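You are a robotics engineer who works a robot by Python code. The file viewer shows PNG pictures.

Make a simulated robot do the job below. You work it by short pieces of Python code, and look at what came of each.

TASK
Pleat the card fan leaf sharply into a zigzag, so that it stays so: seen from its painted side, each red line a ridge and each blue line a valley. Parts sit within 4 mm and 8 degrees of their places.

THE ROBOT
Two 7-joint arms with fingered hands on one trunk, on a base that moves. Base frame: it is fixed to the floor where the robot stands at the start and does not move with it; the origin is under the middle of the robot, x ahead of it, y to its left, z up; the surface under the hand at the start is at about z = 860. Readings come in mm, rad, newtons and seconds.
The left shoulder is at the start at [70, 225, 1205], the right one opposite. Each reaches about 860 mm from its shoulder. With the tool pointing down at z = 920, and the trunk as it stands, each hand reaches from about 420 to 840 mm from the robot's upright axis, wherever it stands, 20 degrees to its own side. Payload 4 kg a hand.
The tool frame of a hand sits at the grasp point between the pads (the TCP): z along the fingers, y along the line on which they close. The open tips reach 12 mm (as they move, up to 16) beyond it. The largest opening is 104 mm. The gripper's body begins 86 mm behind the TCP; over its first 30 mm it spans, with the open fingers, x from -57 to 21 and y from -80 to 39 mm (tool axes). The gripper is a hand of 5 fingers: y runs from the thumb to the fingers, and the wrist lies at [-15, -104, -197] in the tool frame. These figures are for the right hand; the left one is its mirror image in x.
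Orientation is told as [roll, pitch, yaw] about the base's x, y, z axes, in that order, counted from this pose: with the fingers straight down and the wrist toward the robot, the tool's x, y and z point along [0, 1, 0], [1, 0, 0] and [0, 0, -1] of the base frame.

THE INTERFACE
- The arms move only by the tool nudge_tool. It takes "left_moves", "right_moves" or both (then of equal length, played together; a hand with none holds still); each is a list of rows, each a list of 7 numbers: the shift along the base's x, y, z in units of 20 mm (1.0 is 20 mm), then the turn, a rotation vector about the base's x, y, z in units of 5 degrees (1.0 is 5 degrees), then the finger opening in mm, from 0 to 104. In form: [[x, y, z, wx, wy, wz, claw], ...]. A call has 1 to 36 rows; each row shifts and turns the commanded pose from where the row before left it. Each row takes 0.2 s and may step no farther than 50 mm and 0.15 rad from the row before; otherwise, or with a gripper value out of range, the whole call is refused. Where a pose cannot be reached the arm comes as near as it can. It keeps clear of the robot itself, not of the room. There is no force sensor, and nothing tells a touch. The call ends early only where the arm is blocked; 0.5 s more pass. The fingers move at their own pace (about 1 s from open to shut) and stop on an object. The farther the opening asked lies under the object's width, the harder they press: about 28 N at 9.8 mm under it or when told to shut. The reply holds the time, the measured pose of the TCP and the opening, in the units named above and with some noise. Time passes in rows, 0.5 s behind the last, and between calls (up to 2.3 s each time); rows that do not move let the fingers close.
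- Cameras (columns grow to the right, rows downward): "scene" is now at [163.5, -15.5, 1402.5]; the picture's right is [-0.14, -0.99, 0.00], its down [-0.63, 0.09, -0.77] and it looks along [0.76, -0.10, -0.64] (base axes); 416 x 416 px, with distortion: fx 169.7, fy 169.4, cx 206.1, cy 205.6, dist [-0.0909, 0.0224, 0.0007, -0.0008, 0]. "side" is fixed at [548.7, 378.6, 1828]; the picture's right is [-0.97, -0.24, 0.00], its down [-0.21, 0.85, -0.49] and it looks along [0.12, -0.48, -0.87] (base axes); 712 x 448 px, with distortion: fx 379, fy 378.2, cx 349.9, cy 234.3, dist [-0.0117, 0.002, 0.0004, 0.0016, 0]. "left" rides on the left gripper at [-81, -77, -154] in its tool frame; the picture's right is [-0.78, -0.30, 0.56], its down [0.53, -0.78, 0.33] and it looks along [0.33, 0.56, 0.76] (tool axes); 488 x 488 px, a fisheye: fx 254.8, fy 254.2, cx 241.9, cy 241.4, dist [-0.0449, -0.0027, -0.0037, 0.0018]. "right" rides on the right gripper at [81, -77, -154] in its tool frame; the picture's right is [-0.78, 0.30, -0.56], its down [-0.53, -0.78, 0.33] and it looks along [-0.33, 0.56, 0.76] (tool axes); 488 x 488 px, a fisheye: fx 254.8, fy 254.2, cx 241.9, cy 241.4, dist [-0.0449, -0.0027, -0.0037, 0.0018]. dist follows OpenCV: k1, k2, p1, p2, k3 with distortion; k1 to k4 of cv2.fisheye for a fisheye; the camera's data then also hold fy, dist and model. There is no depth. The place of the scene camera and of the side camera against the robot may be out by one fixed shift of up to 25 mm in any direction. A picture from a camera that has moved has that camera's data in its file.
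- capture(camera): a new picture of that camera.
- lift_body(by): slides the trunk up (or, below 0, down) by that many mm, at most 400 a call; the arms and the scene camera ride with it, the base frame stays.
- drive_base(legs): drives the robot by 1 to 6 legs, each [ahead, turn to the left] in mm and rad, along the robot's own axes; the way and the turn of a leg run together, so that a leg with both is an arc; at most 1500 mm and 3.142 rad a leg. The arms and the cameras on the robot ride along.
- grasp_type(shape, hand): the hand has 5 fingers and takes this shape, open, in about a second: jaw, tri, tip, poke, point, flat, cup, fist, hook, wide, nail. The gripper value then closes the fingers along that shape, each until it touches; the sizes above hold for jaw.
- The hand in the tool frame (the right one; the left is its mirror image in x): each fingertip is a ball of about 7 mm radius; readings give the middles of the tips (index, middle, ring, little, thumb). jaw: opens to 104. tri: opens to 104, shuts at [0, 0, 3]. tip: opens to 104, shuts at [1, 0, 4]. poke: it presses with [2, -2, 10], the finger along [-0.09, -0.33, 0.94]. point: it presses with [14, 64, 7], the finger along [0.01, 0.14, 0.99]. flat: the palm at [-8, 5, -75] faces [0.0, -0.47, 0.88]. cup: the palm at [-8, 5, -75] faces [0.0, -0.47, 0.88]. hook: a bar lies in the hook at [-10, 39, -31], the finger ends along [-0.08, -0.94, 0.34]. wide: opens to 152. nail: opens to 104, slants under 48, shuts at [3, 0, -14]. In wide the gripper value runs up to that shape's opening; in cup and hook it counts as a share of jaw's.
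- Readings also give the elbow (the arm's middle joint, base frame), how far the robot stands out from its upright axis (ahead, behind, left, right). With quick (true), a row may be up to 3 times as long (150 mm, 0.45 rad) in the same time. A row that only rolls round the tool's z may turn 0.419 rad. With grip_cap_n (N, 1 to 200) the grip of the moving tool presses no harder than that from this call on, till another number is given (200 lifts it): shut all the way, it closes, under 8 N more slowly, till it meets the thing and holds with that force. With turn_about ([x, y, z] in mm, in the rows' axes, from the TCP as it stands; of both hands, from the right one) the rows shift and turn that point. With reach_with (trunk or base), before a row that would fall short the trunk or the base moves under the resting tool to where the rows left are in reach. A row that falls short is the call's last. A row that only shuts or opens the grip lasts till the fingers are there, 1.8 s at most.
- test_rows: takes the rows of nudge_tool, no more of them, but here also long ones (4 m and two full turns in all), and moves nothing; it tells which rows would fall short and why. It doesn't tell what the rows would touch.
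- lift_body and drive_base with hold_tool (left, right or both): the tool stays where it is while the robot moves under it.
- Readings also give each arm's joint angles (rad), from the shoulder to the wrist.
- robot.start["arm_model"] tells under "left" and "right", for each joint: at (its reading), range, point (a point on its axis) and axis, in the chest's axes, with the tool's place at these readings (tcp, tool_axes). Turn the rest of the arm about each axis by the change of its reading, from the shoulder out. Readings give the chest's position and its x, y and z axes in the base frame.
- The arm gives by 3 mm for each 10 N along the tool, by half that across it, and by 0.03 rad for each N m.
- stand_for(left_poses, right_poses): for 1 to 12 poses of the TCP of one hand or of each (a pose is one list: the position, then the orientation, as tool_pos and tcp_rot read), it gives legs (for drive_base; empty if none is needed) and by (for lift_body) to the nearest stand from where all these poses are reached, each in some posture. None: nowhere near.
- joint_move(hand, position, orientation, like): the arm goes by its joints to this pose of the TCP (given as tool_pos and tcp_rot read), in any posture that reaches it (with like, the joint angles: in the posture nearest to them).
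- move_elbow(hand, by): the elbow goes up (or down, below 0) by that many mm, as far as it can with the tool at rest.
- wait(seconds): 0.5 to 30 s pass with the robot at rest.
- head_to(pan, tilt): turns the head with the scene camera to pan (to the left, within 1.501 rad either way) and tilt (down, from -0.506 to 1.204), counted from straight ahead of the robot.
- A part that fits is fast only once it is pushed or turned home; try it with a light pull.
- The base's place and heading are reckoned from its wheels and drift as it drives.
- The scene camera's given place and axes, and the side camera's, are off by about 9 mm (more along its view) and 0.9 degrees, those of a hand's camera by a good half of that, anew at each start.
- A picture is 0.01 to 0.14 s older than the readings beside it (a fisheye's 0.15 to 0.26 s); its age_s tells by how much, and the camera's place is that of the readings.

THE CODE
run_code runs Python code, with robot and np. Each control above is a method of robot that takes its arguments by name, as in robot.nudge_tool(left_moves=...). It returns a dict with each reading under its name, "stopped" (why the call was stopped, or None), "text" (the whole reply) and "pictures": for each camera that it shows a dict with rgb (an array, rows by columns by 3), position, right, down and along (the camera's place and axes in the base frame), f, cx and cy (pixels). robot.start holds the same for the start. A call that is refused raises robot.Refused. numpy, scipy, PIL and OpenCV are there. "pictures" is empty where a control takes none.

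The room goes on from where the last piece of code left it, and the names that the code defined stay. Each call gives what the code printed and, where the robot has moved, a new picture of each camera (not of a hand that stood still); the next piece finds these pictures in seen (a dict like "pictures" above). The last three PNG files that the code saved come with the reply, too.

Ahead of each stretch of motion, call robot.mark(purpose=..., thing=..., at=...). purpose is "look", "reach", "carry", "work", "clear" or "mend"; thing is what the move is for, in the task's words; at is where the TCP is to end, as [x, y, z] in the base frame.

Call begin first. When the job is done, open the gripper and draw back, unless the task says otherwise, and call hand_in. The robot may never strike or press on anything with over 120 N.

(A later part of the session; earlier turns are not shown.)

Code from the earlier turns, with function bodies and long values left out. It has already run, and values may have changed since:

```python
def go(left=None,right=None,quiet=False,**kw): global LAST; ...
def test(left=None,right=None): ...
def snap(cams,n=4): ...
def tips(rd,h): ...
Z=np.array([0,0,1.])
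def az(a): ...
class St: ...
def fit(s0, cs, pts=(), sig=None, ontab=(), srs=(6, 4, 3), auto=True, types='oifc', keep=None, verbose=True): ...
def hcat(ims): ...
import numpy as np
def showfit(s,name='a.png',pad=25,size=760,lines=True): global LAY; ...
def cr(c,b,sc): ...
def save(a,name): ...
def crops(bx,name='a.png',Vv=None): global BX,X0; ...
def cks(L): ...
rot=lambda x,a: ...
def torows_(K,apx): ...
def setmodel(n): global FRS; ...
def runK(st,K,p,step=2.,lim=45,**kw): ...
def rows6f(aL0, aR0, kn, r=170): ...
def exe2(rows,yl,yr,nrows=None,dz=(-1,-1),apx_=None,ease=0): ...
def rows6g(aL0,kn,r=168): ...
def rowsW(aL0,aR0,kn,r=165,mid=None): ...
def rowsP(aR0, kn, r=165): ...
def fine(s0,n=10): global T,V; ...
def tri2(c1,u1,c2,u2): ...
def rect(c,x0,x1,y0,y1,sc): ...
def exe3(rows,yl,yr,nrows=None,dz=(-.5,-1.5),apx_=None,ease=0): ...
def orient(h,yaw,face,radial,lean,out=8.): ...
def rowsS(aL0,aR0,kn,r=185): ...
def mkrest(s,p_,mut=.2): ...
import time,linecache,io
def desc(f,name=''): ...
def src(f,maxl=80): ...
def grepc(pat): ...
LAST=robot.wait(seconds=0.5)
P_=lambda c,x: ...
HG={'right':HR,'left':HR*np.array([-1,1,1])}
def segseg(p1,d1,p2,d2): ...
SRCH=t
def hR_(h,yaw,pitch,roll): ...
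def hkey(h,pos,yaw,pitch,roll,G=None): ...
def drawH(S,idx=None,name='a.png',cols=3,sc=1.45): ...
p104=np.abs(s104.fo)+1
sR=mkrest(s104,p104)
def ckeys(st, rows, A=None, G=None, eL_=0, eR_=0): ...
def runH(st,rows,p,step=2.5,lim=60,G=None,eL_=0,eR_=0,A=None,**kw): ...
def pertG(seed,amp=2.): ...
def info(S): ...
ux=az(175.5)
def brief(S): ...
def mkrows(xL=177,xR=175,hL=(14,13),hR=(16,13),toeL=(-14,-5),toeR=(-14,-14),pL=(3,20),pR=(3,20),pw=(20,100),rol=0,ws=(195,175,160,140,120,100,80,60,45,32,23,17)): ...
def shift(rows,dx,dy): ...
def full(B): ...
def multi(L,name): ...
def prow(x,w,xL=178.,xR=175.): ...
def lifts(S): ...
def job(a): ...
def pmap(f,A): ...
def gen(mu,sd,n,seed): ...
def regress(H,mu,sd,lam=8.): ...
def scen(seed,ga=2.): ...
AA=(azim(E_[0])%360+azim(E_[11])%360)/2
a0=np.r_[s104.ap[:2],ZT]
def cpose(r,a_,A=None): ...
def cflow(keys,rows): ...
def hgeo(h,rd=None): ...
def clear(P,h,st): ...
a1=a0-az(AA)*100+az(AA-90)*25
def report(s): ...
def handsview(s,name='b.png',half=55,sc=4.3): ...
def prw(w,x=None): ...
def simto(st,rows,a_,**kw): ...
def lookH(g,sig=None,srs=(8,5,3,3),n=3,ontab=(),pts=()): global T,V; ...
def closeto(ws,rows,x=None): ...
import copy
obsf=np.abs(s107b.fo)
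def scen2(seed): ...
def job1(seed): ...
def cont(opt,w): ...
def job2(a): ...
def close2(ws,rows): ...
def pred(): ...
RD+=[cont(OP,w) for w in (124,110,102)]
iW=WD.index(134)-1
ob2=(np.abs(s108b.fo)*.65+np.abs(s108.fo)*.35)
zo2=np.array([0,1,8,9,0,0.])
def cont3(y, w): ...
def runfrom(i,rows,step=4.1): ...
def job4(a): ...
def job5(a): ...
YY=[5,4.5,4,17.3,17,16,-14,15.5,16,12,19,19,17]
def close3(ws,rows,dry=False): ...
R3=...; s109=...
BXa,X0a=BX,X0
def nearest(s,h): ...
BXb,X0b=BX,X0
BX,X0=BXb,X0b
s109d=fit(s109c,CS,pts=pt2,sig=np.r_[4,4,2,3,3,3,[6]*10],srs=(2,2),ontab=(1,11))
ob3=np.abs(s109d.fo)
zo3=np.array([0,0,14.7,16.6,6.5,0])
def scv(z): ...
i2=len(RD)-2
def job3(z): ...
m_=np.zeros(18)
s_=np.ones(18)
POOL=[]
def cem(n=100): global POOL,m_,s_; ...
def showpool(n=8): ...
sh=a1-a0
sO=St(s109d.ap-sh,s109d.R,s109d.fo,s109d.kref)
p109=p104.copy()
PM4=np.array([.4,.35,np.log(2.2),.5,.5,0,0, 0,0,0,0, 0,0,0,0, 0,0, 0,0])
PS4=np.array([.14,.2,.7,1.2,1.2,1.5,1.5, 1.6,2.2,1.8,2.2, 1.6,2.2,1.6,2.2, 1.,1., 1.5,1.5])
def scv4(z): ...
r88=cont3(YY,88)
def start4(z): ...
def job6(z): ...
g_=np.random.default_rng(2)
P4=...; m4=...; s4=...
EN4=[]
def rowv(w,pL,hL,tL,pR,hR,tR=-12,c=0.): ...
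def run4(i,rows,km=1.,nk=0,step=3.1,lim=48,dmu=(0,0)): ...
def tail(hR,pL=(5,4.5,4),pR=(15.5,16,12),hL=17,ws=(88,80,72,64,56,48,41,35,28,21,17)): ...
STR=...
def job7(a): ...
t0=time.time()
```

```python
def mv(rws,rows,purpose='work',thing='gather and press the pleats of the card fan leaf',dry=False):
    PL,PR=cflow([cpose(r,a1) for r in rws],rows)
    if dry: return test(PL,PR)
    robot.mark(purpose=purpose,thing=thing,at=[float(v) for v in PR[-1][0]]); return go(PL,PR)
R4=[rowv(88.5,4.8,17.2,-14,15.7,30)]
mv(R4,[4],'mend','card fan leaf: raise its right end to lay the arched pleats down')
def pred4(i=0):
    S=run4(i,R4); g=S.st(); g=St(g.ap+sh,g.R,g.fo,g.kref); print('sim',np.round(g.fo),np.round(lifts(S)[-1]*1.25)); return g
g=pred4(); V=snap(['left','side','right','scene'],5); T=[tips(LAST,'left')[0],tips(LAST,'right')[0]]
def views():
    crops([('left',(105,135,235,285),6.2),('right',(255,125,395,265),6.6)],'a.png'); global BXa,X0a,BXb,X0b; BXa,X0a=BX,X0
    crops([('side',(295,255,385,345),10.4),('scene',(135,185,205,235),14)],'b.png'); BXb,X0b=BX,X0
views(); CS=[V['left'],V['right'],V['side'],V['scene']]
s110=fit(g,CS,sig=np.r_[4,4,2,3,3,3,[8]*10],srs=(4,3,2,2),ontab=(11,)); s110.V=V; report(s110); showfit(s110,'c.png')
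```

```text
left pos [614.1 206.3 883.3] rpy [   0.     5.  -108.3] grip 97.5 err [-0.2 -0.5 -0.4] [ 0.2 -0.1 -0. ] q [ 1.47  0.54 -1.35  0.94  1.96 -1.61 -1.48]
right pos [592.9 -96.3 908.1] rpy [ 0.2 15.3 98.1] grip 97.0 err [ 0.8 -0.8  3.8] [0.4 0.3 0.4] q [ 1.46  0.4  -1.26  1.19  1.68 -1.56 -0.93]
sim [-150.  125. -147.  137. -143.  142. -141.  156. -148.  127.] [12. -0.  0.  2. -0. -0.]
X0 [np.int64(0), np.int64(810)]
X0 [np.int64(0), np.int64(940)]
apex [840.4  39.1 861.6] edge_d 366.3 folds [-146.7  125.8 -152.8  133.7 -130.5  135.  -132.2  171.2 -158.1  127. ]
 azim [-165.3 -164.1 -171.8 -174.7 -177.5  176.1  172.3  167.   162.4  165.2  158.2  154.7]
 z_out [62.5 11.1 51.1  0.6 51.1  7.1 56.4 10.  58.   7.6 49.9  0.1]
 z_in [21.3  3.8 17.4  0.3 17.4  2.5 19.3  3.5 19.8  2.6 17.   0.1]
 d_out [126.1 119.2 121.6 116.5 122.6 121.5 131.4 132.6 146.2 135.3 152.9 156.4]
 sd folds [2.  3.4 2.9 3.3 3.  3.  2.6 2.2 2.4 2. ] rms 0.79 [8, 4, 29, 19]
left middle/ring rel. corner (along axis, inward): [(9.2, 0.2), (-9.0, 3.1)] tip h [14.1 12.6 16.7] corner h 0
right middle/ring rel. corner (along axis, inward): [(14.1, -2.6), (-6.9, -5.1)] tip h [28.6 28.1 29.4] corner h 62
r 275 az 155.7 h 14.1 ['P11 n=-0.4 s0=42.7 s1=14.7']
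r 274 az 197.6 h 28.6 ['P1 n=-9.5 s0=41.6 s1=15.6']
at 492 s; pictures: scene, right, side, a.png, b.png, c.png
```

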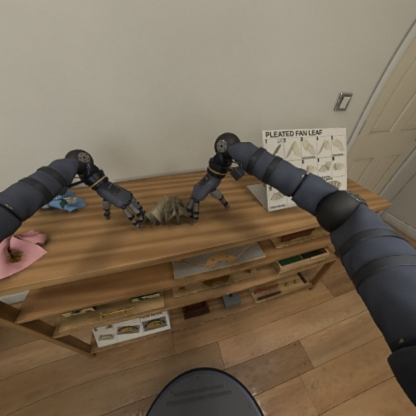

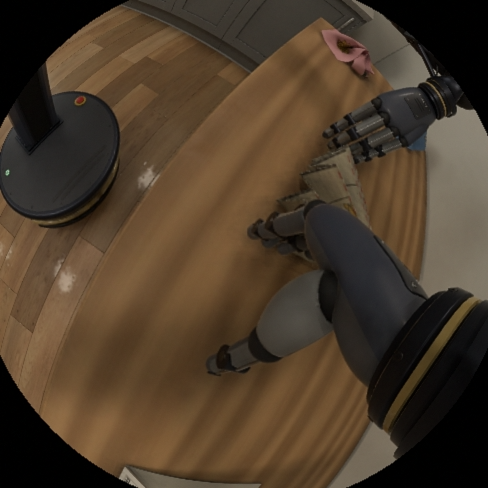

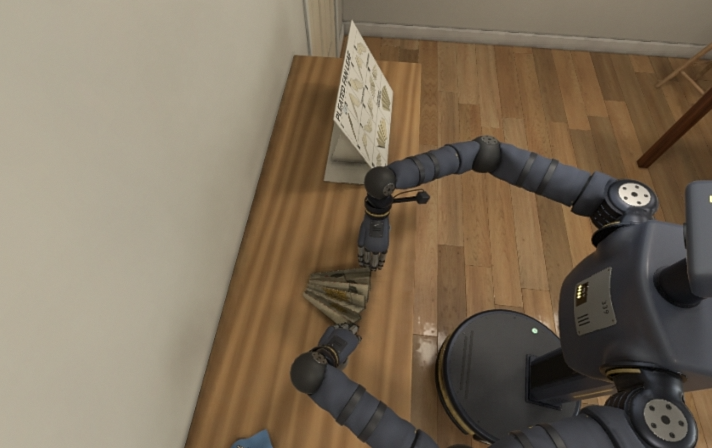

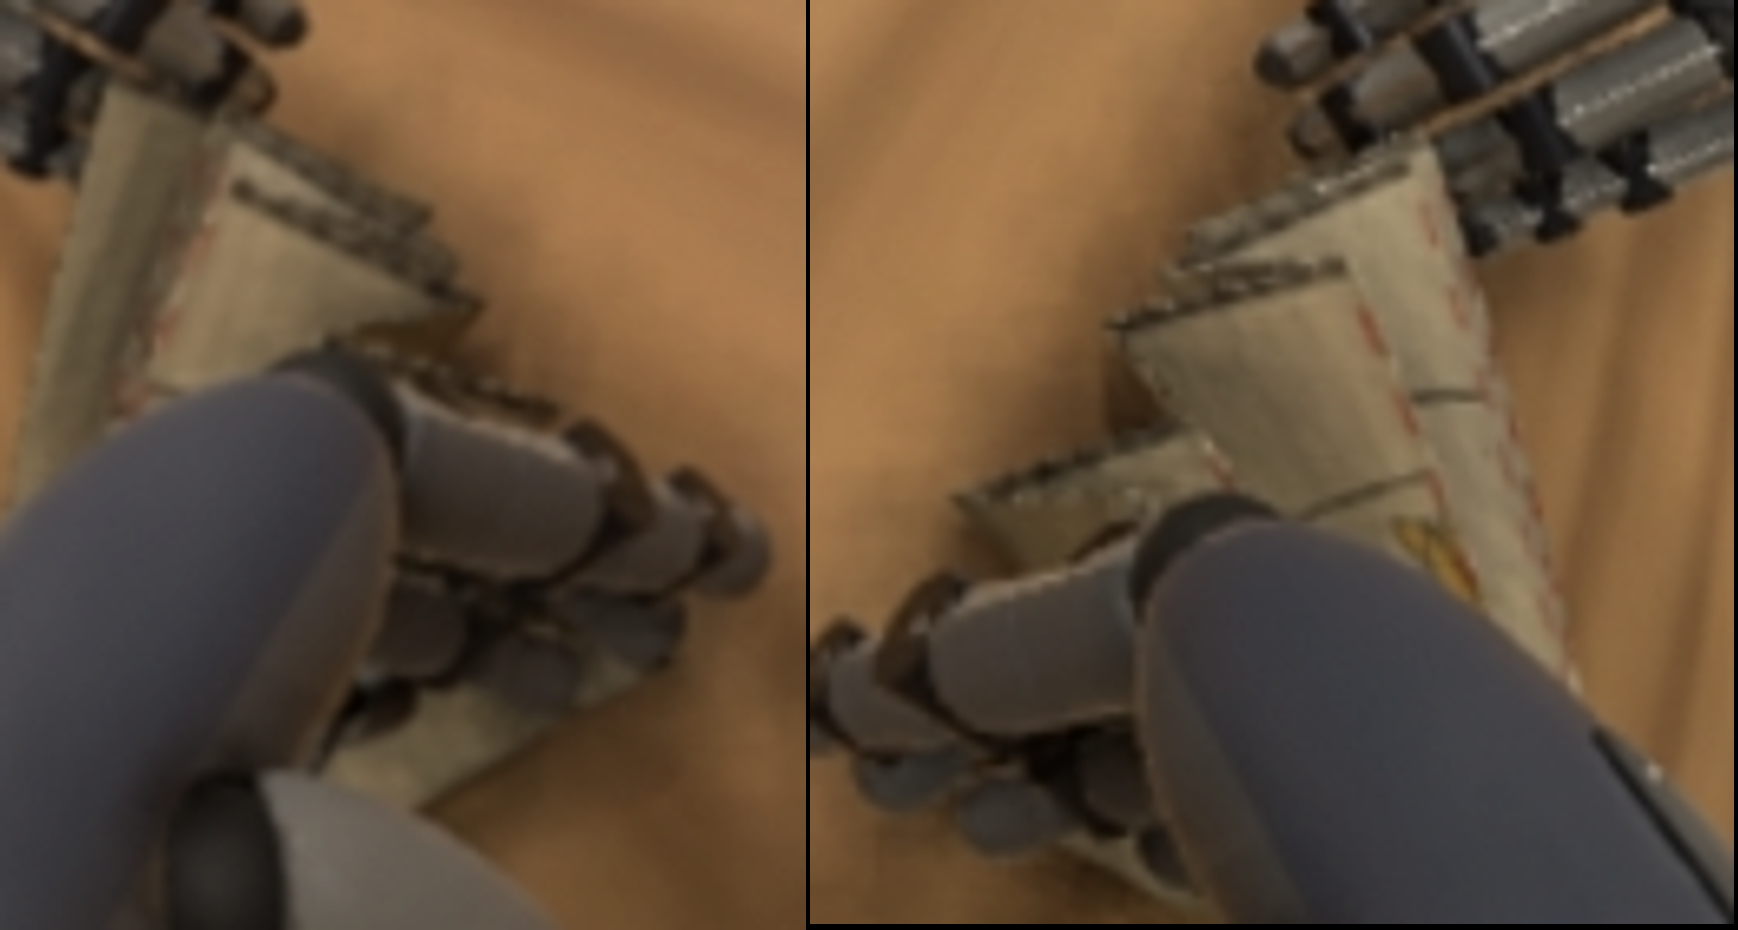

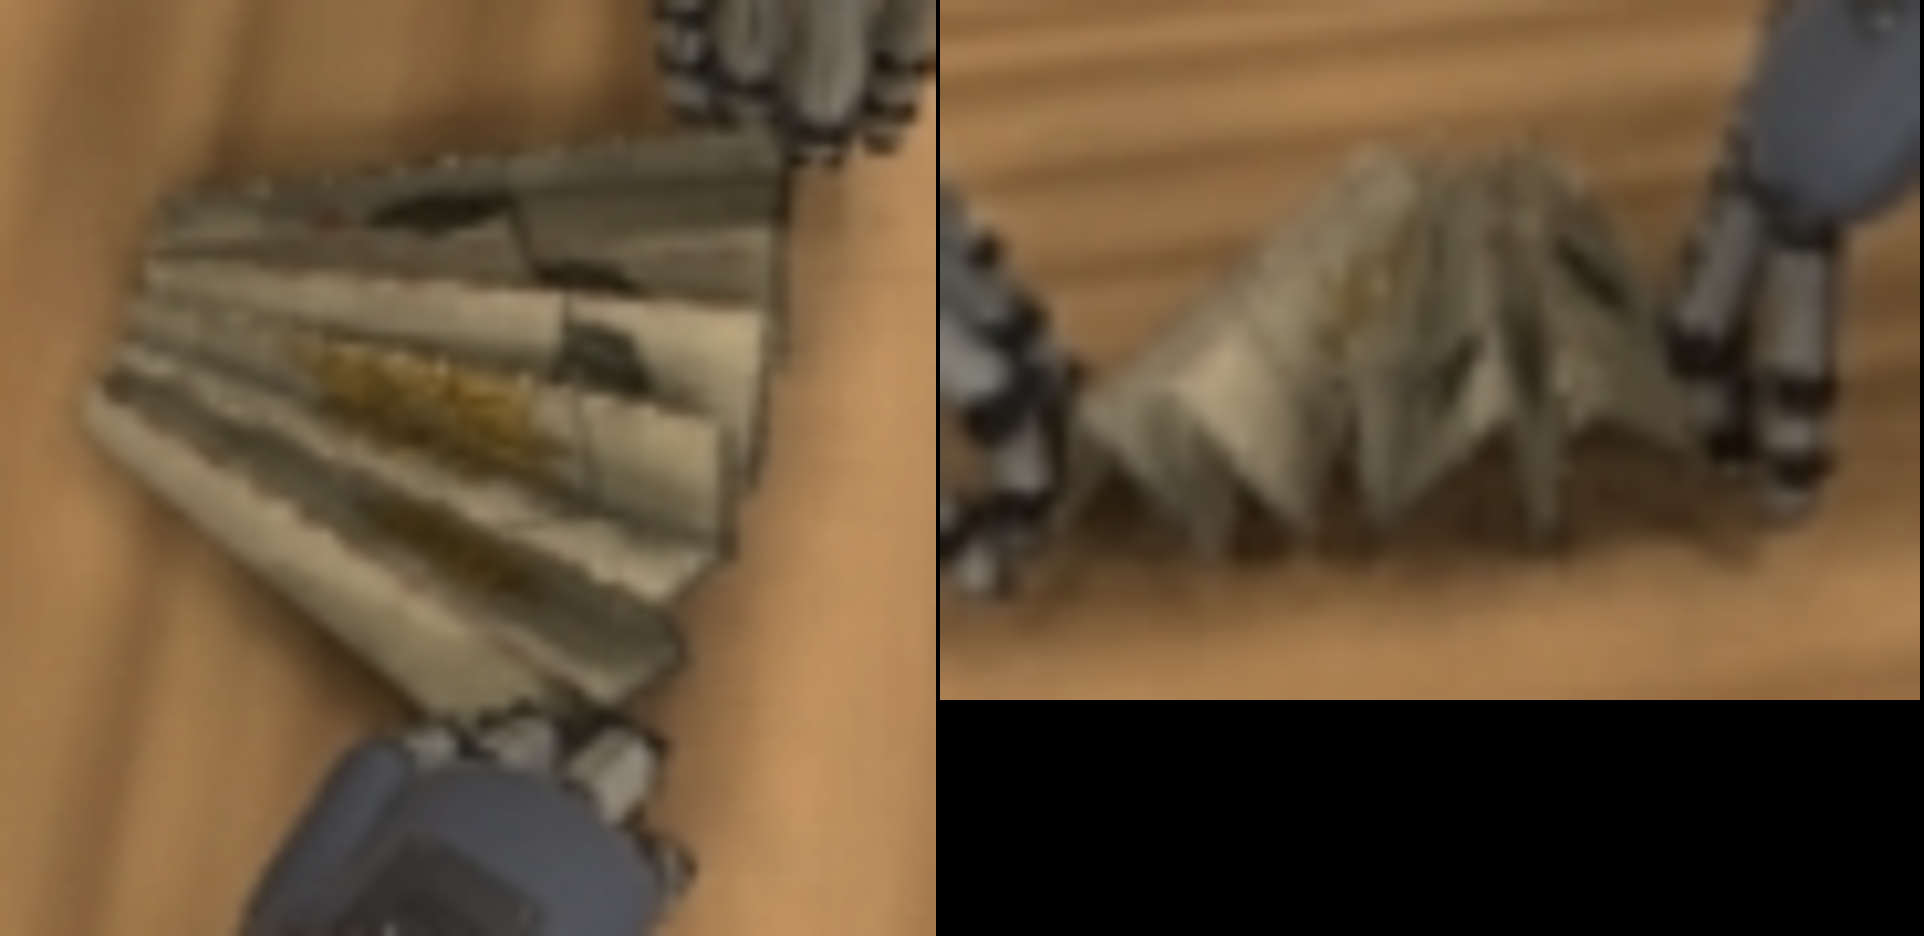

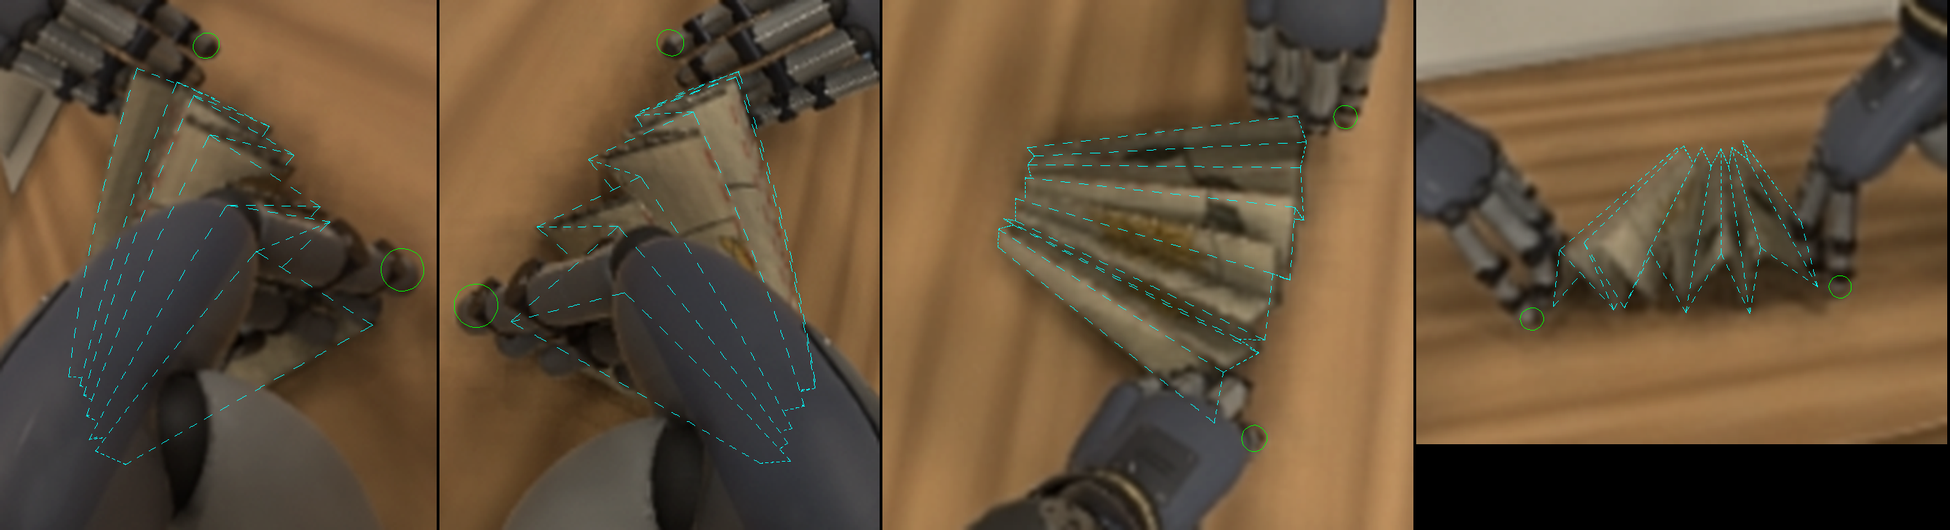

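```python
BX,X0=BXa,X0a
pts=cks([(0,250,112,85),(3,250,432,212),(7,250,482,305),(6,250,235,185),(8,250,335,345),(9,250,558,412),(11,250,672,660),(10,250,1422,138),(9,250,1185,240),(8,250,1412,165),(7,250,1165,275),(6,250,1345,262),(5,250,1108,325),(4,250,1200,432),(3,250,950,498)])
BX,X0=BXb,X0b
pts+=[(p_[0]+2,)+tuple(p_[1:]) for p_ in cks([(0,250,775,128),(2,250,775,225),(4,250,760,312),(6,250,720,428),(7,250,724,552),(8,250,655,602),(9,250,682,648),(10,250,603,700),(11,85,85,428),(0,85,165,203),(10,250,1085,402),(9,250,1220,558),(8,250,1175,392),(7,250,1310,540),(5,250,1385,527),(3,250,1545,552),(2,250,1600,420)])]
s110b=fit(s109d,CS,pts=pts,auto=False,sig=np.r_[4,4,2,4,4,4,[20]*10],ontab=(11,)); s110b.V=V; report(s110b); showfit(s110b,'a.png'); nearest(s110b,'left'); nearest(s110b,'right')
def flick(c,b,sc):
    A_=cr(s109.V[c],b,sc).astype(float).mean(2); B_=cr(V[c],b,sc).astype(float).mean(2); return np.dstack([A_,B_,B_]).astype(np.uint8)
save(hcat([flick('left',(105,135,235,285),4.6),flick('side',(295,255,385,345),7),flick('scene',(140,185,200,235),11)]),'b.png')
```

```text
apex [841.4  39.6 860.6] edge_d 367.4 folds [-150.6  103.4 -154.8  132.3 -136.   161.4 -128.5  151.6 -152.1  121.9]
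 azim [-165.8 -160.6 -170.5 -174.8 -175.8  176.1  175.6  172.2  165.1  166.8  159.6  155.3]
 z_out [65.3 18.7 48.6  0.1 51.9 13.7 65.2 15.7 57.6  6.3 48.3 -0.2]
 z_in [21.6  5.7 15.9 -0.6 17.   4.1 21.6  4.8 19.   1.5 15.8 -0.7]
 d_out [127.9 123.4 122.5 117.6 123.4 122.9 131.5 126.9 142.9 133.8 150.9 156.1]
 sd folds [1.3 5.4 1.7 1.2 1.2 0.9 1.  0.8 1.  1.1] rms 0.98 [0, 0, 0, 0]
 pt res [1.2 0.5 0.8 1.3 1.8 1.2 0.4 0.2 0.1 0.7 1.2 1.  0.7 2.2 1.4 1.  0.4 0.7 0.6 0.5 0.1 0.9 0.9 0.5 2.2 0.5 0.4 0.9 0.4 1.  1.  1.8]
left middle/ring rel. corner (along axis, inward): [(9.3, -1.4), (-9.0, 1.4)] tip h [14.1 12.6 16.7] corner h -0
right middle/ring rel. corner (along axis, inward): [(15.6, -4.6), (-5.7, -7.6)] tip h [28.6 28.1 29.4] corner h 65
r 276 az 155.9 h 14.1 ['P11 n=2.4 s0=43.2 s1=14.4']
r 276 az 197.6 h 28.6 ['P1 n=4.2 s0=46.8 s1=10.7', 'P2 n=1.6 s0=11.4 s1=46.1']
left index gap 20.0 at u 0.00 r 249 h 11 | tip 20.0 DIP 26.4 PIP 36.7
left middle gap 4.2 at u 0.00 r 249 h 10 | tip 4.2 DIP 5.3 PIP 11.4
left ring gap 0.7 at u 0.00 r 242 h 14 | tip 0.7 DIP 2.3 PIP 14.3
left little gap 9.6 at u 0.00 r 230 h 31 | tip 9.6 DIP 15.1 PIP 30.1
right index gap 19.6 at u 0.00 r 249 h 26 | tip 19.6 DIP 24.8 PIP 32.6
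right middle gap 3.6 at u 0.00 r 249 h 27 | tip 3.6 DIP 6.3 PIP 8.7
right ring gap -7.0 at u 0.10 r 243 h 31 | tip -6.9 DIP -6.7 PIP 3.0
right little gap 2.8 at u 0.00 r 230 h 46 | tip 2.8 DIP 7.2 PIP 21.4
at 492 s; pictures: a.png, b.png
```

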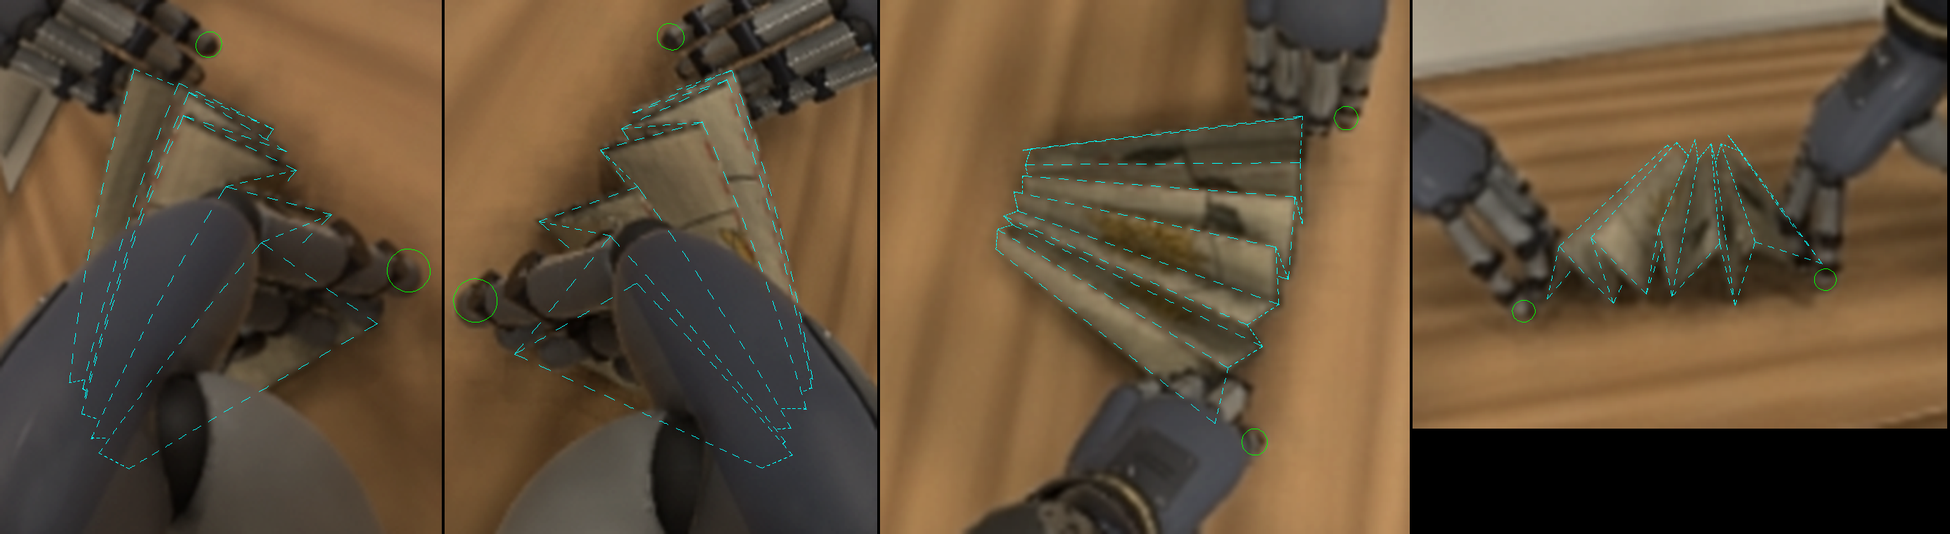

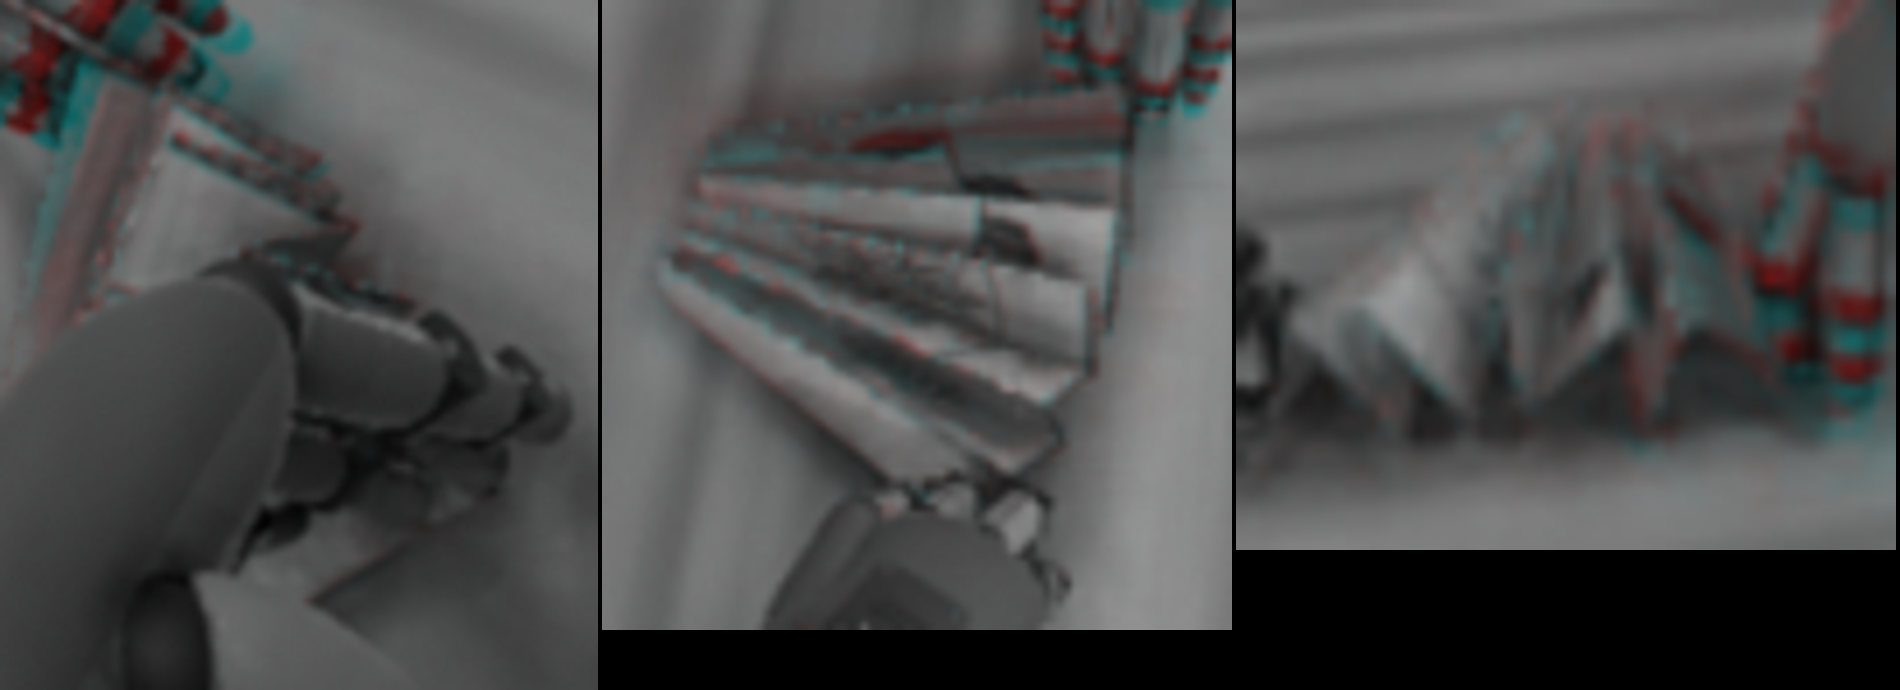

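```python
t=SRCH.replace('class SimH:','class SimG:')
i0=t.index('    def crease'); i1=t.index('    def step')
t=t[:i0]+'''    fr=0.; Y=69.; hs=.04; bq=0.
    def crease(s,th):
        x=np.degrees(th)*SG-s.p; yo=12.; xe=np.clip(x,-yo,s.Y); ex=x-xe; lim=np.maximum(np.degrees(th)*SG-173,0); hs=np.where(ex>0,s.hs,.38); xp=np.maximum(np.degrees(th)*SG-110,0)
        r=np.pi/180; return s.k*r*(xe**2/2+xe*ex+hs*ex**2/2+60*lim**2/2+s.bq*xp**3/180).sum(), s.k*(xe+hs*ex+60*lim+s.bq*xp**2/60)*SG, s.k/r*(np.where(ex==0,1,hs)+60*(lim>0)+s.bq*xp/30), np.where(ex>0,0,ex*.62*1.3)
'''+t[i1:]
t=t.replace('return s.crease(th)[0]+','return s.k*s.fr*np.sqrt(x[6:16]**2+4e-7).sum()+s.crease(th)[0]+')
t=t.replace('                gr[16:]+=','                hn=np.sqrt(x[6:16]**2+4e-7); gr[6:16]+=s.k*s.fr*x[6:16]/hn; H[range(6,16),range(6,16)]+=s.k*s.fr/hn*(1-.8*(x[6:16]/hn)**2)\n                gr[16:]+=')
print(t.count('s.fr')); SRCG=t; exec(SRCG)
ob4=np.abs(s110b.fo); zo4=np.array([14,0,14,16,6.5,0]); ob4[1]=110
PM=np.array([.38,.3,np.log(1.3),.6,.5,-.5,0, 0,0,.7,0, 0,0,0,0, 0,0, 0, 6,66,.2,0.]); PS=np.array([.12,.18,.6,1.3,1.3,1.5,1.5, 1.6,2.2,1.8,2.2, 1.6,2.2,1.6,2.2, 1.,1., 1.5, 5,8,.15,.25])
NZ=len(PM)
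def mksim(z,rows):
    v=PM+PS*z; G={h:HG[h].copy() for h in HG}; G['left'][1:3,1:3,1]+=v[7:11].reshape(2,2); G['right'][1:3,1:3,1]+=v[11:15].reshape(2,2); G['left'][1:3,0,1]+=v[15:17]
    kw=dict(G=G,eL_=Z*v[3]+ux*v[5]+az(AA-90)*v[17],eR_=Z*v[4]+ux*v[6]+az(AA+90)*v[17]); K,_=ckeys(sR,rows,AA,**kw); fr=max(v[18],0)
    S=SimG(sR,K[0],p=p104-fr*.9,muf=max(v[0],.1),mut=max(v[1],.05),k=float(np.exp(v[2]))); S.A=AA; S.fr=fr; S.Y=v[19]; S.hs=float(np.clip(v[20],.04,1)); S.bq=max(v[21],-.2)
    for k_ in K:
        S.run([k_],4.1)
        if lifts(S)[-1].max()>50: break
    return S,kw
RH=RD[1:]+R3+R4; i3=len(RH)-2
def job3(z):
    S,kw=mksim(z,RH)
    if len(S.rec)<len(RH): return 1e4,np.zeros((4,10)),np.zeros((3,6))
    F=np.array([np.abs(np.degrees(S.rec[i][2])) for i in (iW,i2,i3,-1)]); L=lifts(S)[[i2,i3,-1]]*1.25; wt=np.array([.7,.7,1,1,1,1,1,1,1,1])
    c=((((F-np.array([obsf,ob2,ob3,ob4]))*wt/5)**2).sum()+(((L-np.array([zo2,zo3,zo4]))/3)**2).sum()+(((F[3]-F[2]-(ob4-ob3))[3:]/2)**2).sum()+(z*z).sum())
    return float(c),F,L
def cem(n=100):
    global m_,s_,POOL
    Zs=m_+s_*g_.normal(size=(n,NZ)); r=pmap(job3,list(Zs)); POOL+=[(q[0],z,q) for q,z in zip(r,Zs)]; POOL.sort(key=lambda t:t[0])
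    El=np.array([p_[1] for p_ in POOL[:12]]); m_=El.mean(0); s_=np.maximum(El.std(0),.4); print(round(POOL[0][0],1),round(POOL[11][0],1),round(time.time()-t0))
def showpool(n=8):
    print(np.round(PM+PS*m_,2)); print('obs',np.round(ob3).astype(int),np.round(zo2),np.round(zo3),np.round(zo4))
    for p_ in POOL[:n]: v=PM+PS*p_[1]; print(round(p_[0]),np.round(p_[2][1][2]).astype(int),np.round(p_[2][2]).astype(int).tolist(),'k %.1f muf %.2f mut %.2f fr %.0f Y %.0f hs %.2f bq %.2f'%(np.exp(v[2]),v[0],v[1],*v[18:22]))
t0=time.time(); g_=np.random.default_rng(1); m_=np.zeros(NZ); s_=np.ones(NZ); POOL=[]; cem(150); showpool(12)
```

```text
3
108.7 316.1 228
[ 0.41  0.23  0.22  1.24  0.21 -0.42  0.31 -0.01 -0.56  1.23  0.73 -0.51  1.29 -0.27 -0.03 -0.3  -0.54 -0.27  4.89 67.44  0.25  0.13]
obs [151 122 157 139 133 162 129 151 151 123] [0. 1. 8. 9. 0. 0.] [ 0.  0. 15. 17.  6.  0.] [14.  0. 14. 16.  6.  0.]
109 [160 119 152 131 123 164 122 138 158 118] [[1, 0, 11, 11, 0, -1], [0, 0, 18, 19, 0, -1], [12, 0, 18, 18, 0, -1]] k 3.9 muf 0.45 mut 0.11 fr 4 Y 64 hs 0.15 bq 0.01
131 [164 129 148 138 132 148 132 147 151 121] [[0, 0, 4, 6, 0, 0], [0, 0, 8, 8, 0, 0], [12, 0, 7, 8, 0, 0]] k 1.2 muf 0.48 mut 0.17 fr 9 Y 73 hs 0.17 bq 0.27
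137 [162 119 151 128 120 161 120 137 157 116] [[0, 0, 12, 12, 0, -1], [0, 0, 19, 19, 0, -1], [11, 0, 19, 19, 0, -1]] k 2.8 muf 0.46 mut 0.35 fr 6 Y 67 hs 0.29 bq 0.09
269 [165 129 139 139 137 136 139 149 146 134] [[0, 0, 0, 3, 0, 0], [1, 0, 1, 2, 0, 0], [13, 0, 0, 1, 0, 0]] k 0.9 muf 0.41 mut 0.29 fr 5 Y 58 hs 0.30 bq 0.07
276 [171 135 141 140 141 137 140 153 143 125] [[1, 0, 2, 3, 0, 0], [1, 0, 0, 1, 0, 0], [13, 1, 0, 1, 0, 0]] k 0.5 muf 0.42 mut 0.06 fr 9 Y 60 hs 0.28 bq 0.31
288 [161 127 143 135 134 139 133 148 140 138] [[0, 0, 2, 1, 0, 0], [1, 0, 6, 10, 7, 0], [12, 0, 0, 4, 4, 0]] k 1.5 muf 0.43 mut 0.24 fr -1 Y 71 hs 0.25 bq 0.50
292 [161 136 141 140 140 136 142 152 146 135] [[1, 0, 0, 1, 0, 0], [1, 0, 0, 1, 0, 0], [13, 0, 0, 1, 0, 0]] k 0.9 muf 0.39 mut -0.05 fr 1 Y 82 hs 0.12 bq 0.10
305 [163 142 145 136 136 135 142 148 144 136] [[2, 0, 0, 1, 0, 0], [2, 0, 0, 0, 0, 0], [14, 0, 0, 0, 0, 0]] k 1.0 muf 0.34 mut 0.30 fr 4 Y 74 hs 0.34 bq 0.06
313 [172 138 140 134 141 139 137 153 149 131] [[0, 0, 0, 5, 0, 0], [2, 0, 0, 2, 0, 0], [12, 4, 0, 2, 0, 0]] k 0.5 muf 0.54 mut 0.50 fr 11 Y 56 hs 0.11 bq -0.02
313 [160 143 146 131 134 131 136 153 148 133] [[4, 0, 0, 3, 0, -1], [4, 0, 0, 2, 0, -1], [16, 0, 0, 2, 0, -1]] k 1.9 muf 0.30 mut 0.22 fr 8 Y 85 hs 0.45 bq -0.29
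315 [164 130 137 138 137 133 139 146 143 136] [[0, 0, 1, 2, 0, 0], [1, 0, 0, 0, 0, 0], [13, 0, 0, 0, 0, 0]] k 1.1 muf 0.41 mut 0.13 fr 4 Y 68 hs 0.21 bq 0.31
316 [166 141 142 128 139 131 132 151 137 141] [[2, 0, 0, 0, 0, 0], [4, 0, 0, 7, 6, 0], [15, 0, 0, 7, 7, 0]] k 1.7 muf 0.34 mut 0.47 fr -1 Y 51 hs 0.39 bq 0.14
at 492 s; pictures: none, as the robot has not moved
```

```python
t0=time.time()
def local(n,top=6,sd=.45):
    global POOL
    B_=np.array([p_[1] for p_ in POOL[:top]]); Zs=[]
    for i in range(n):
        a_,b_=B_[g_.integers(top)],B_[g_.integers(top)]; u=g_.uniform(0,.6); Zs.append(a_*(1-u)+b_*u+sd*g_.normal(size=NZ))
    r=pmap(job3,Zs); POOL+=[(q[0],z,q) for q,z in zip(r,Zs)]; POOL.sort(key=lambda t:t[0]); print(round(POOL[0][0],1),round(POOL[11][0],1),round(time.time()-t0))
local(80,3); local(80,6); m_=np.mean([p_[1] for p_ in POOL[:12]],0); showpool(12)
```

```text
82.2 125.5 159
82.2 108.7 300
[ 0.46  0.19  0.86  2.51 -0.36 -0.11 -0.35  0.54 -1.32  3.52 -1.2   0.45  1.92 -0.51 -0.28 -0.42 -0.85 -0.98  4.62 65.08  0.21  0.07]
obs [151 122 157 139 133 162 129 151 151 123] [0. 1. 8. 9. 0. 0.] [ 0.  0. 15. 17.  6.  0.] [14.  0. 14. 16.  6.  0.]
82 [160 121 154 133 121 161 125 140 158 119] [[0, 0, 13, 12, 0, -1], [0, 0, 18, 17, 0, -1], [12, 0, 17, 16, 0, -1]] k 1.3 muf 0.43 mut 0.21 fr 5 Y 69 hs 0.15 bq 0.24
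92 [163 124 150 131 124 157 123 141 157 118] [[1, 0, 8, 9, 0, 0], [0, 0, 15, 15, 0, 0], [12, 0, 15, 15, 0, -1]] k 2.0 muf 0.45 mut 0.24 fr 4 Y 63 hs 0.23 bq -0.03
93 [162 121 150 131 123 160 123 139 157 121] [[0, 0, 9, 9, 0, -1], [0, 0, 17, 17, 0, -1], [12, 0, 17, 17, 0, -1]] k 2.8 muf 0.46 mut 0.25 fr 7 Y 62 hs 0.24 bq 0.15
94 [161 120 153 134 123 160 124 141 159 119] [[0, 0, 11, 11, 0, -1], [0, 0, 16, 16, 0, -1], [12, 0, 16, 16, 0, -1]] k 3.2 muf 0.44 mut 0.06 fr 2 Y 67 hs 0.24 bq 0.00
95 [164 127 148 135 128 152 130 144 153 122] [[0, 0, 6, 7, 0, 0], [0, 0, 11, 11, 0, 0], [12, 0, 10, 10, 0, 0]] k 2.2 muf 0.46 mut 0.15 fr 5 Y 58 hs 0.20 bq 0.13
96 [163 124 150 132 129 160 122 143 157 115] [[1, 0, 7, 9, 0, 0], [0, 0, 14, 15, 0, 0], [12, 0, 14, 15, 0, -1]] k 1.8 muf 0.46 mut 0.14 fr 7 Y 67 hs 0.27 bq 0.04
96 [162 125 152 133 123 157 125 142 157 119] [[0, 0, 9, 10, -1, 0], [0, 0, 15, 15, 0, 0], [12, 0, 14, 14, 0, -1]] k 3.6 muf 0.48 mut 0.24 fr 2 Y 65 hs 0.22 bq -0.02
97 [163 124 152 130 121 160 125 140 158 119] [[0, 0, 11, 10, 0, -1], [0, 0, 17, 17, 0, -1], [12, 0, 17, 17, 0, -1]] k 2.1 muf 0.46 mut 0.31 fr 4 Y 61 hs 0.22 bq 0.07
102 [161 124 152 132 124 161 125 140 157 120] [[0, 0, 10, 11, 0, -1], [0, 0, 16, 16, 0, -1], [11, 0, 16, 16, 0, -1]] k 3.1 muf 0.50 mut 0.13 fr 6 Y 62 hs 0.15 bq 0.27
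106 [160 121 153 133 120 160 124 140 160 120] [[0, 0, 11, 11, 0, -1], [0, 0, 17, 17, 0, -1], [11, 0, 17, 17, 0, -1]] k 4.1 muf 0.47 mut 0.13 fr 2 Y 69 hs 0.26 bq -0.05
107 [165 129 152 134 128 155 127 145 156 115] [[1, 0, 7, 8, 0, 0], [1, 0, 13, 13, 0, 0], [12, 0, 12, 13, 0, 0]] k 0.8 muf 0.46 mut 0.28 fr 7 Y 73 hs 0.19 bq 0.06
109 [160 119 152 131 123 164 122 138 158 118] [[1, 0, 11, 11, 0, -1], [0, 0, 18, 19, 0, -1], [12, 0, 18, 18, 0, -1]] k 3.9 muf 0.45 mut 0.11 fr 4 Y 64 hs 0.15 bq 0.01
at 492 s; pictures: none, as the robot has not moved
```

```python
t0=time.time(); local(80,10,.4); local(80,14,.4); m_=np.mean([p_[1] for p_ in POOL[:16]],0); showpool(16)
```

```text
82.2 99.5 126
82.2 96.5 245
[ 0.48  0.15  0.95  2.3  -0.12 -0.2  -0.    0.6  -1.01  3.42 -1.23  0.33  2.15 -0.3  -0.5  -0.47 -0.77 -0.96  4.46 63.79  0.22  0.05]
obs [151 122 157 139 133 162 129 151 151 123] [0. 1. 8. 9. 0. 0.] [ 0.  0. 15. 17.  6.  0.] [14.  0. 14. 16.  6.  0.]
82 [160 121 154 133 121 161 125 140 158 119] [[0, 0, 13, 12, 0, -1], [0, 0, 18, 17, 0, -1], [12, 0, 17, 16, 0, -1]] k 1.3 muf 0.43 mut 0.21 fr 5 Y 69 hs 0.15 bq 0.24
88 [163 124 149 133 126 155 126 141 155 123] [[0, 0, 7, 8, 0, -1], [0, 0, 14, 14, 0, -1], [12, 0, 13, 13, 0, -1]] k 2.6 muf 0.48 mut 0.17 fr 6 Y 63 hs 0.15 bq 0.08
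91 [161 121 150 135 125 158 125 141 157 122] [[0, 0, 9, 10, 0, -1], [0, 0, 15, 15, 0, -1], [11, 0, 14, 14, 0, -1]] k 4.1 muf 0.50 mut 0.05 fr 3 Y 65 hs 0.23 bq 0.04
92 [163 124 150 131 124 157 123 141 157 118] [[1, 0, 8, 9, 0, 0], [0, 0, 15, 15, 0, 0], [12, 0, 15, 15, 0, -1]] k 2.0 muf 0.45 mut 0.24 fr 4 Y 63 hs 0.23 bq -0.03
93 [163 127 151 135 129 158 126 144 157 118] [[0, 0, 7, 9, 0, 0], [0, 0, 13, 13, 0, 0], [11, 0, 13, 13, 0, 0]] k 1.7 muf 0.51 mut 0.21 fr 5 Y 65 hs 0.31 bq 0.05
93 [162 121 150 131 123 160 123 139 157 121] [[0, 0, 9, 9, 0, -1], [0, 0, 17, 17, 0, -1], [12, 0, 17, 17, 0, -1]] k 2.8 muf 0.46 mut 0.25 fr 7 Y 62 hs 0.24 bq 0.15
94 [161 120 153 134 123 160 124 141 159 119] [[0, 0, 11, 11, 0, -1], [0, 0, 16, 16, 0, -1], [12, 0, 16, 16, 0, -1]] k 3.2 muf 0.44 mut 0.06 fr 2 Y 67 hs 0.24 bq 0.00
95 [162 123 152 132 123 159 124 140 158 120] [[0, 0, 10, 11, 0, -1], [0, 0, 16, 16, 0, -1], [12, 0, 16, 16, 0, -1]] k 3.0 muf 0.45 mut 0.22 fr 3 Y 65 hs 0.25 bq 0.01
95 [164 127 148 135 128 152 130 144 153 122] [[0, 0, 6, 7, 0, 0], [0, 0, 11, 11, 0, 0], [12, 0, 10, 10, 0, 0]] k 2.2 muf 0.46 mut 0.15 fr 5 Y 58 hs 0.20 bq 0.13
95 [167 127 149 133 126 154 127 144 157 124] [[0, 0, 7, 8, 0, -1], [0, 0, 13, 13, 0, -1], [11, 0, 12, 12, 0, -1]] k 3.4 muf 0.57 mut 0.11 fr 2 Y 60 hs 0.14 bq -0.16
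96 [163 124 150 132 129 160 122 143 157 115] [[1, 0, 7, 9, 0, 0], [0, 0, 14, 15, 0, 0], [12, 0, 14, 15, 0, -1]] k 1.8 muf 0.46 mut 0.14 fr 7 Y 67 hs 0.27 bq 0.04
96 [162 125 152 133 123 157 125 142 157 119] [[0, 0, 9, 10, -1, 0], [0, 0, 15, 15, 0, 0], [12, 0, 14, 14, 0, -1]] k 3.6 muf 0.48 mut 0.24 fr 2 Y 65 hs 0.22 bq -0.02
97 [163 124 152 130 121 160 125 140 158 119] [[0, 0, 11, 10, 0, -1], [0, 0, 17, 17, 0, -1], [12, 0, 17, 17, 0, -1]] k 2.1 muf 0.46 mut 0.31 fr 4 Y 61 hs 0.22 bq 0.07
97 [166 126 149 134 127 154 126 145 158 122] [[0, 0, 6, 8, 0, -1], [0, 0, 13, 13, 0, -1], [12, 0, 12, 12, 0, -1]] k 3.1 muf 0.53 mut -0.04 fr 3 Y 62 hs 0.19 bq -0.18
98 [162 126 148 138 133 154 130 145 153 122] [[0, 0, 5, 7, 0, -1], [0, 0, 10, 10, 0, -1], [11, 0, 9, 10, 0, 0]] k 2.3 muf 0.52 mut 0.05 fr 7 Y 61 hs 0.29 bq 0.23
98 [161 123 151 132 124 159 123 139 156 122] [[0, -1, 9, 10, 0, -1], [0, 0, 16, 16, 0, -1], [11, 0, 16, 16, 0, -1]] k 4.1 muf 0.53 mut -0.03 fr 6 Y 66 hs 0.20 bq 0.15
at 492 s; pictures: none, as the robot has not moved
```

```python
EN5=[]
for p_ in POOL[:16]:
    S,kw=mksim(p_[1],RH); S.rec=[]; EN5.append((S,kw))
def run5(i,rows,step=3.1,lim=75,EN=None):
    S,kw=(EN or EN5)[i]; S=copy.copy(S); S.rec=[]; S.p=S.p.copy(); K,_=ckeys(sR,rows,AA,**kw)
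    for k_ in K:
        S.run([k_],step)
        if lifts(S)[-1].max()>lim: break
    return S
def score(S,n):
    L=lifts(S)*1.25; F=np.array([np.abs(np.degrees(r[2])) for r in S.rec])
    return (int(L[:,1:5].max()) if len(S.rec)==n else 99),int(F.min()),int(F[-1].min()),np.round(L[:,2:4].max(1)).astype(int)
STR={'go on':tail((30,25)),
 'raise40':[rowv(88,5,17,-14,15.5,40)]+tail((40,32)),
 'roofR':[rowv(88,5,17,-14,25,30)]+tail((30,27),pR=(25,25,15)),
 'roofL':[rowv(88,15,17,-14,15.5,30)]+tail((30,25),pL=(15,14,9)),
 'upL':[rowv(88,5,27,-14,15.5,30)]+tail((30,27),hL=27),
 'open100':[rowv(100,5,17,-14,15.5,30),rowv(94,5,17,-14,15.5,30)]+tail((30,25)),
 'open112':[rowv(100,5,17,-14,15.5,30),rowv(112,5,17,-14,15.5,30),rowv(100,5,17,-14,15.5,30)]+tail((30,25))}
def job7(a):
    nm,i=a; S=run5(i,STR[nm]); return score(S,len(STR[nm]))
t0=time.time()
for nm in STR:
    r=pmap(job7,[(nm,i) for i in range(12)]); print(nm,'up',[q[0] for q in r],'minfold',[q[1] for q in r],'end',[q[2] for q in r],r[0][3],round(time.time()-t0))
```

```text
go on up [16, 18, 14, 99, 16, 20, 15, 20, 10, 99, 18, 13] minfold [119, 123, 120, 56, 117, 120, 119, 119, 122, 47, 115, 119] end [173, 172, 159, 56, 173, 168, 164, 167, 172, 47, 173, 169] [16  9  5  1  0  0  0  0 -1  0  0] 12
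raise40 up [5, 12, 6, 14, 11, 19, 8, 4, 5, 6, 16, 5] minfold [120, 121, 123, 118, 117, 120, 124, 120, 122, 123, 115, 119] end [173, 172, 157, 173, 173, 167, 164, 169, 170, 166, 172, 170] [ 4  4  2  1  0  0  0  0  0 -1 -1 -1] 27
roofR up [15, 18, 14, 21, 16, 19, 14, 19, 10, 99, 18, 13] minfold [119, 122, 120, 116, 117, 119, 119, 119, 122, 42, 115, 119] end [173, 173, 158, 173, 173, 168, 165, 166, 171, 42, 173, 170] [16 16  9  4  1  0  0  0  0 -1  0  0] 41
roofL up [19, 19, 18, 99, 17, 20, 28, 24, 15, 99, 19, 12] minfold [111, 116, 115, 42, 110, 116, 110, 112, 113, 0, 108, 115] end [173, 168, 159, 42, 173, 171, 165, 166, 171, 0, 173, 170] [17 17 20 14  8  3  0  0  0  0  0 -1] 59
upL up [14, 12, 1, 13, 11, 20, 1, 14, 8, 4, 18, 1] minfold [121, 123, 127, 119, 119, 121, 128, 122, 119, 127, 110, 127] end [173, 172, 160, 173, 173, 165, 165, 168, 167, 171, 124, 162] [14 14  8  2  1  0  0  0  0 -1 -1 -1] 91
open100 up [9, 6, 7, 9, 7, 10, 4, 9, 3, 5, 8, 6] minfold [119, 122, 120, 118, 116, 119, 119, 119, 121, 124, 115, 118] end [173, 172, 158, 173, 173, 171, 165, 172, 172, 173, 173, 169] [ 9  6  3  2  2  1  0  0  0  0 -1  0  0] 125
open112 up [9, 6, 7, 9, 7, 10, 4, 9, 3, 5, 8, 6] minfold [116, 115, 118, 114, 116, 113, 116, 115, 116, 118, 115, 115] end [173, 172, 156, 173, 173, 170, 165, 172, 173, 168, 173, 169] [ 9  3  2  2  2  2  1  0  0  0 -1 -1 -1  0] 160
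at 492 s; pictures: none, as the robot has not moved
```

```python
WT=(80,72,64,56,48,41,35,28,21,17)
STR={'r38':[rowv(88,5,17,-14,15.5,38)]+tail((38,30),ws=WT),
 'r38 l22':[rowv(88,5,22,-14,15.5,38)]+tail((38,30),hL=22,ws=WT),
 'o96 r36':[rowv(96,5,17,-14,15.5,36),rowv(88,5,17,-14,16,36)]+tail((36,28),ws=WT),
 'o96 r36 l21':[rowv(96,5,21,-14,15.5,36),rowv(88,5,21,-14,16,36)]+tail((36,28),hL=21,ws=WT),
 'o96 r36 roof':[rowv(96,5,19,-14,20,36),rowv(88,5,19,-14,21,36)]+tail((36,28),hL=19,pR=(21,21,13),ws=WT)}
def job8(a):
    nm,i,dm,km=a; S0=EN5[i][0]; keep=(S0.muf,S0.k); S0.muf+=dm; S0.k*=km
    S=run5(i,STR[nm]); S0.muf,S0.k=keep; L=lifts(S)*1.25; return score(S,len(STR[nm]))+(int(L[:,0].max()),)
t0=time.time()
for nm in STR:
    for dm,km in ((0,1),(-.17,1.3)):
        r=pmap(job8,[(nm,i,dm,km) for i in range(16)]); print(nm,dm,'up',[q[0] for q in r],'minfold',min(q[1] for q in r),'c1 lift',[q[4] for q in r],round(time.time()-t0))
```

```text
r38 0 up [4, 12, 5, 17, 12, 19, 7, 12, 4, 11, 17, 3, 19, 11, 8, 12] minfold 115 c1 lift [21, 20, 21, 20, 20, 19, 20, 20, 20, 20, 20, 20, 20, 20, 19, 21] 30
r38 -0.17 up [4, 12, 4, 17, 12, 19, 6, 3, 3, 10, 16, 3, 19, 11, 6, 5] minfold 115 c1 lift [21, 20, 21, 20, 20, 19, 21, 21, 20, 20, 20, 21, 20, 20, 20, 21] 55
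r38 l22 0 up [3, 11, 4, 14, 8, 19, 5, 3, 3, 7, 15, 3, 15, 4, 2, 7] minfold 117 c1 lift [20, 19, 21, 20, 20, 19, 21, 21, 20, 20, 20, 20, 20, 20, 20, 21] 80
r38 l22 -0.17 up [6, 12, 3, 17, 11, 19, 5, 3, 3, 6, 15, 3, 16, 10, 3, 3] minfold 116 c1 lift [21, 20, 21, 20, 20, 19, 20, 21, 20, 21, 20, 21, 20, 20, 20, 21] 107
o96 r36 0 up [8, 7, 3, 10, 8, 11, 6, 6, 2, 4, 10, 3, 12, 5, 4, 8] minfold 115 c1 lift [18, 18, 19, 18, 18, 18, 18, 19, 18, 19, 18, 19, 18, 18, 18, 19] 136
o96 r36 -0.17 up [8, 7, 3, 10, 8, 11, 5, 3, 2, 3, 10, 3, 10, 3, 3, 7] minfold 115 c1 lift [19, 18, 19, 19, 19, 18, 19, 19, 18, 18, 19, 19, 18, 19, 18, 19] 169
o96 r36 l21 0 up [6, 6, 3, 9, 7, 10, 2, 2, 2, 3, 9, 2, 9, 3, 3, 8] minfold 117 c1 lift [18, 18, 19, 18, 18, 18, 18, 18, 18, 18, 18, 19, 18, 18, 18, 19] 200
o96 r36 l21 -0.17 up [6, 6, 2, 8, 7, 10, 2, 3, 2, 3, 9, 2, 8, 3, 2, 7] minfold 116 c1 lift [19, 18, 19, 18, 19, 18, 19, 19, 18, 19, 18, 19, 19, 18, 18, 19] 232
o96 r36 roof 0 up [6, 7, 2, 9, 7, 10, 5, 3, 2, 3, 9, 2, 10, 4, 3, 8] minfold 117 c1 lift [19, 18, 20, 19, 19, 19, 19, 19, 19, 19, 19, 19, 19, 19, 18, 19] 260
o96 r36 roof -0.17 up [6, 6, 2, 9, 7, 10, 4, 3, 2, 3, 9, 2, 9, 3, 3, 6] minfold 116 c1 lift [19, 19, 20, 19, 19, 19, 20, 19, 19, 19, 19, 19, 19, 19, 19, 20] 279
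at 492 s; pictures: none, as the robot has not moved
```

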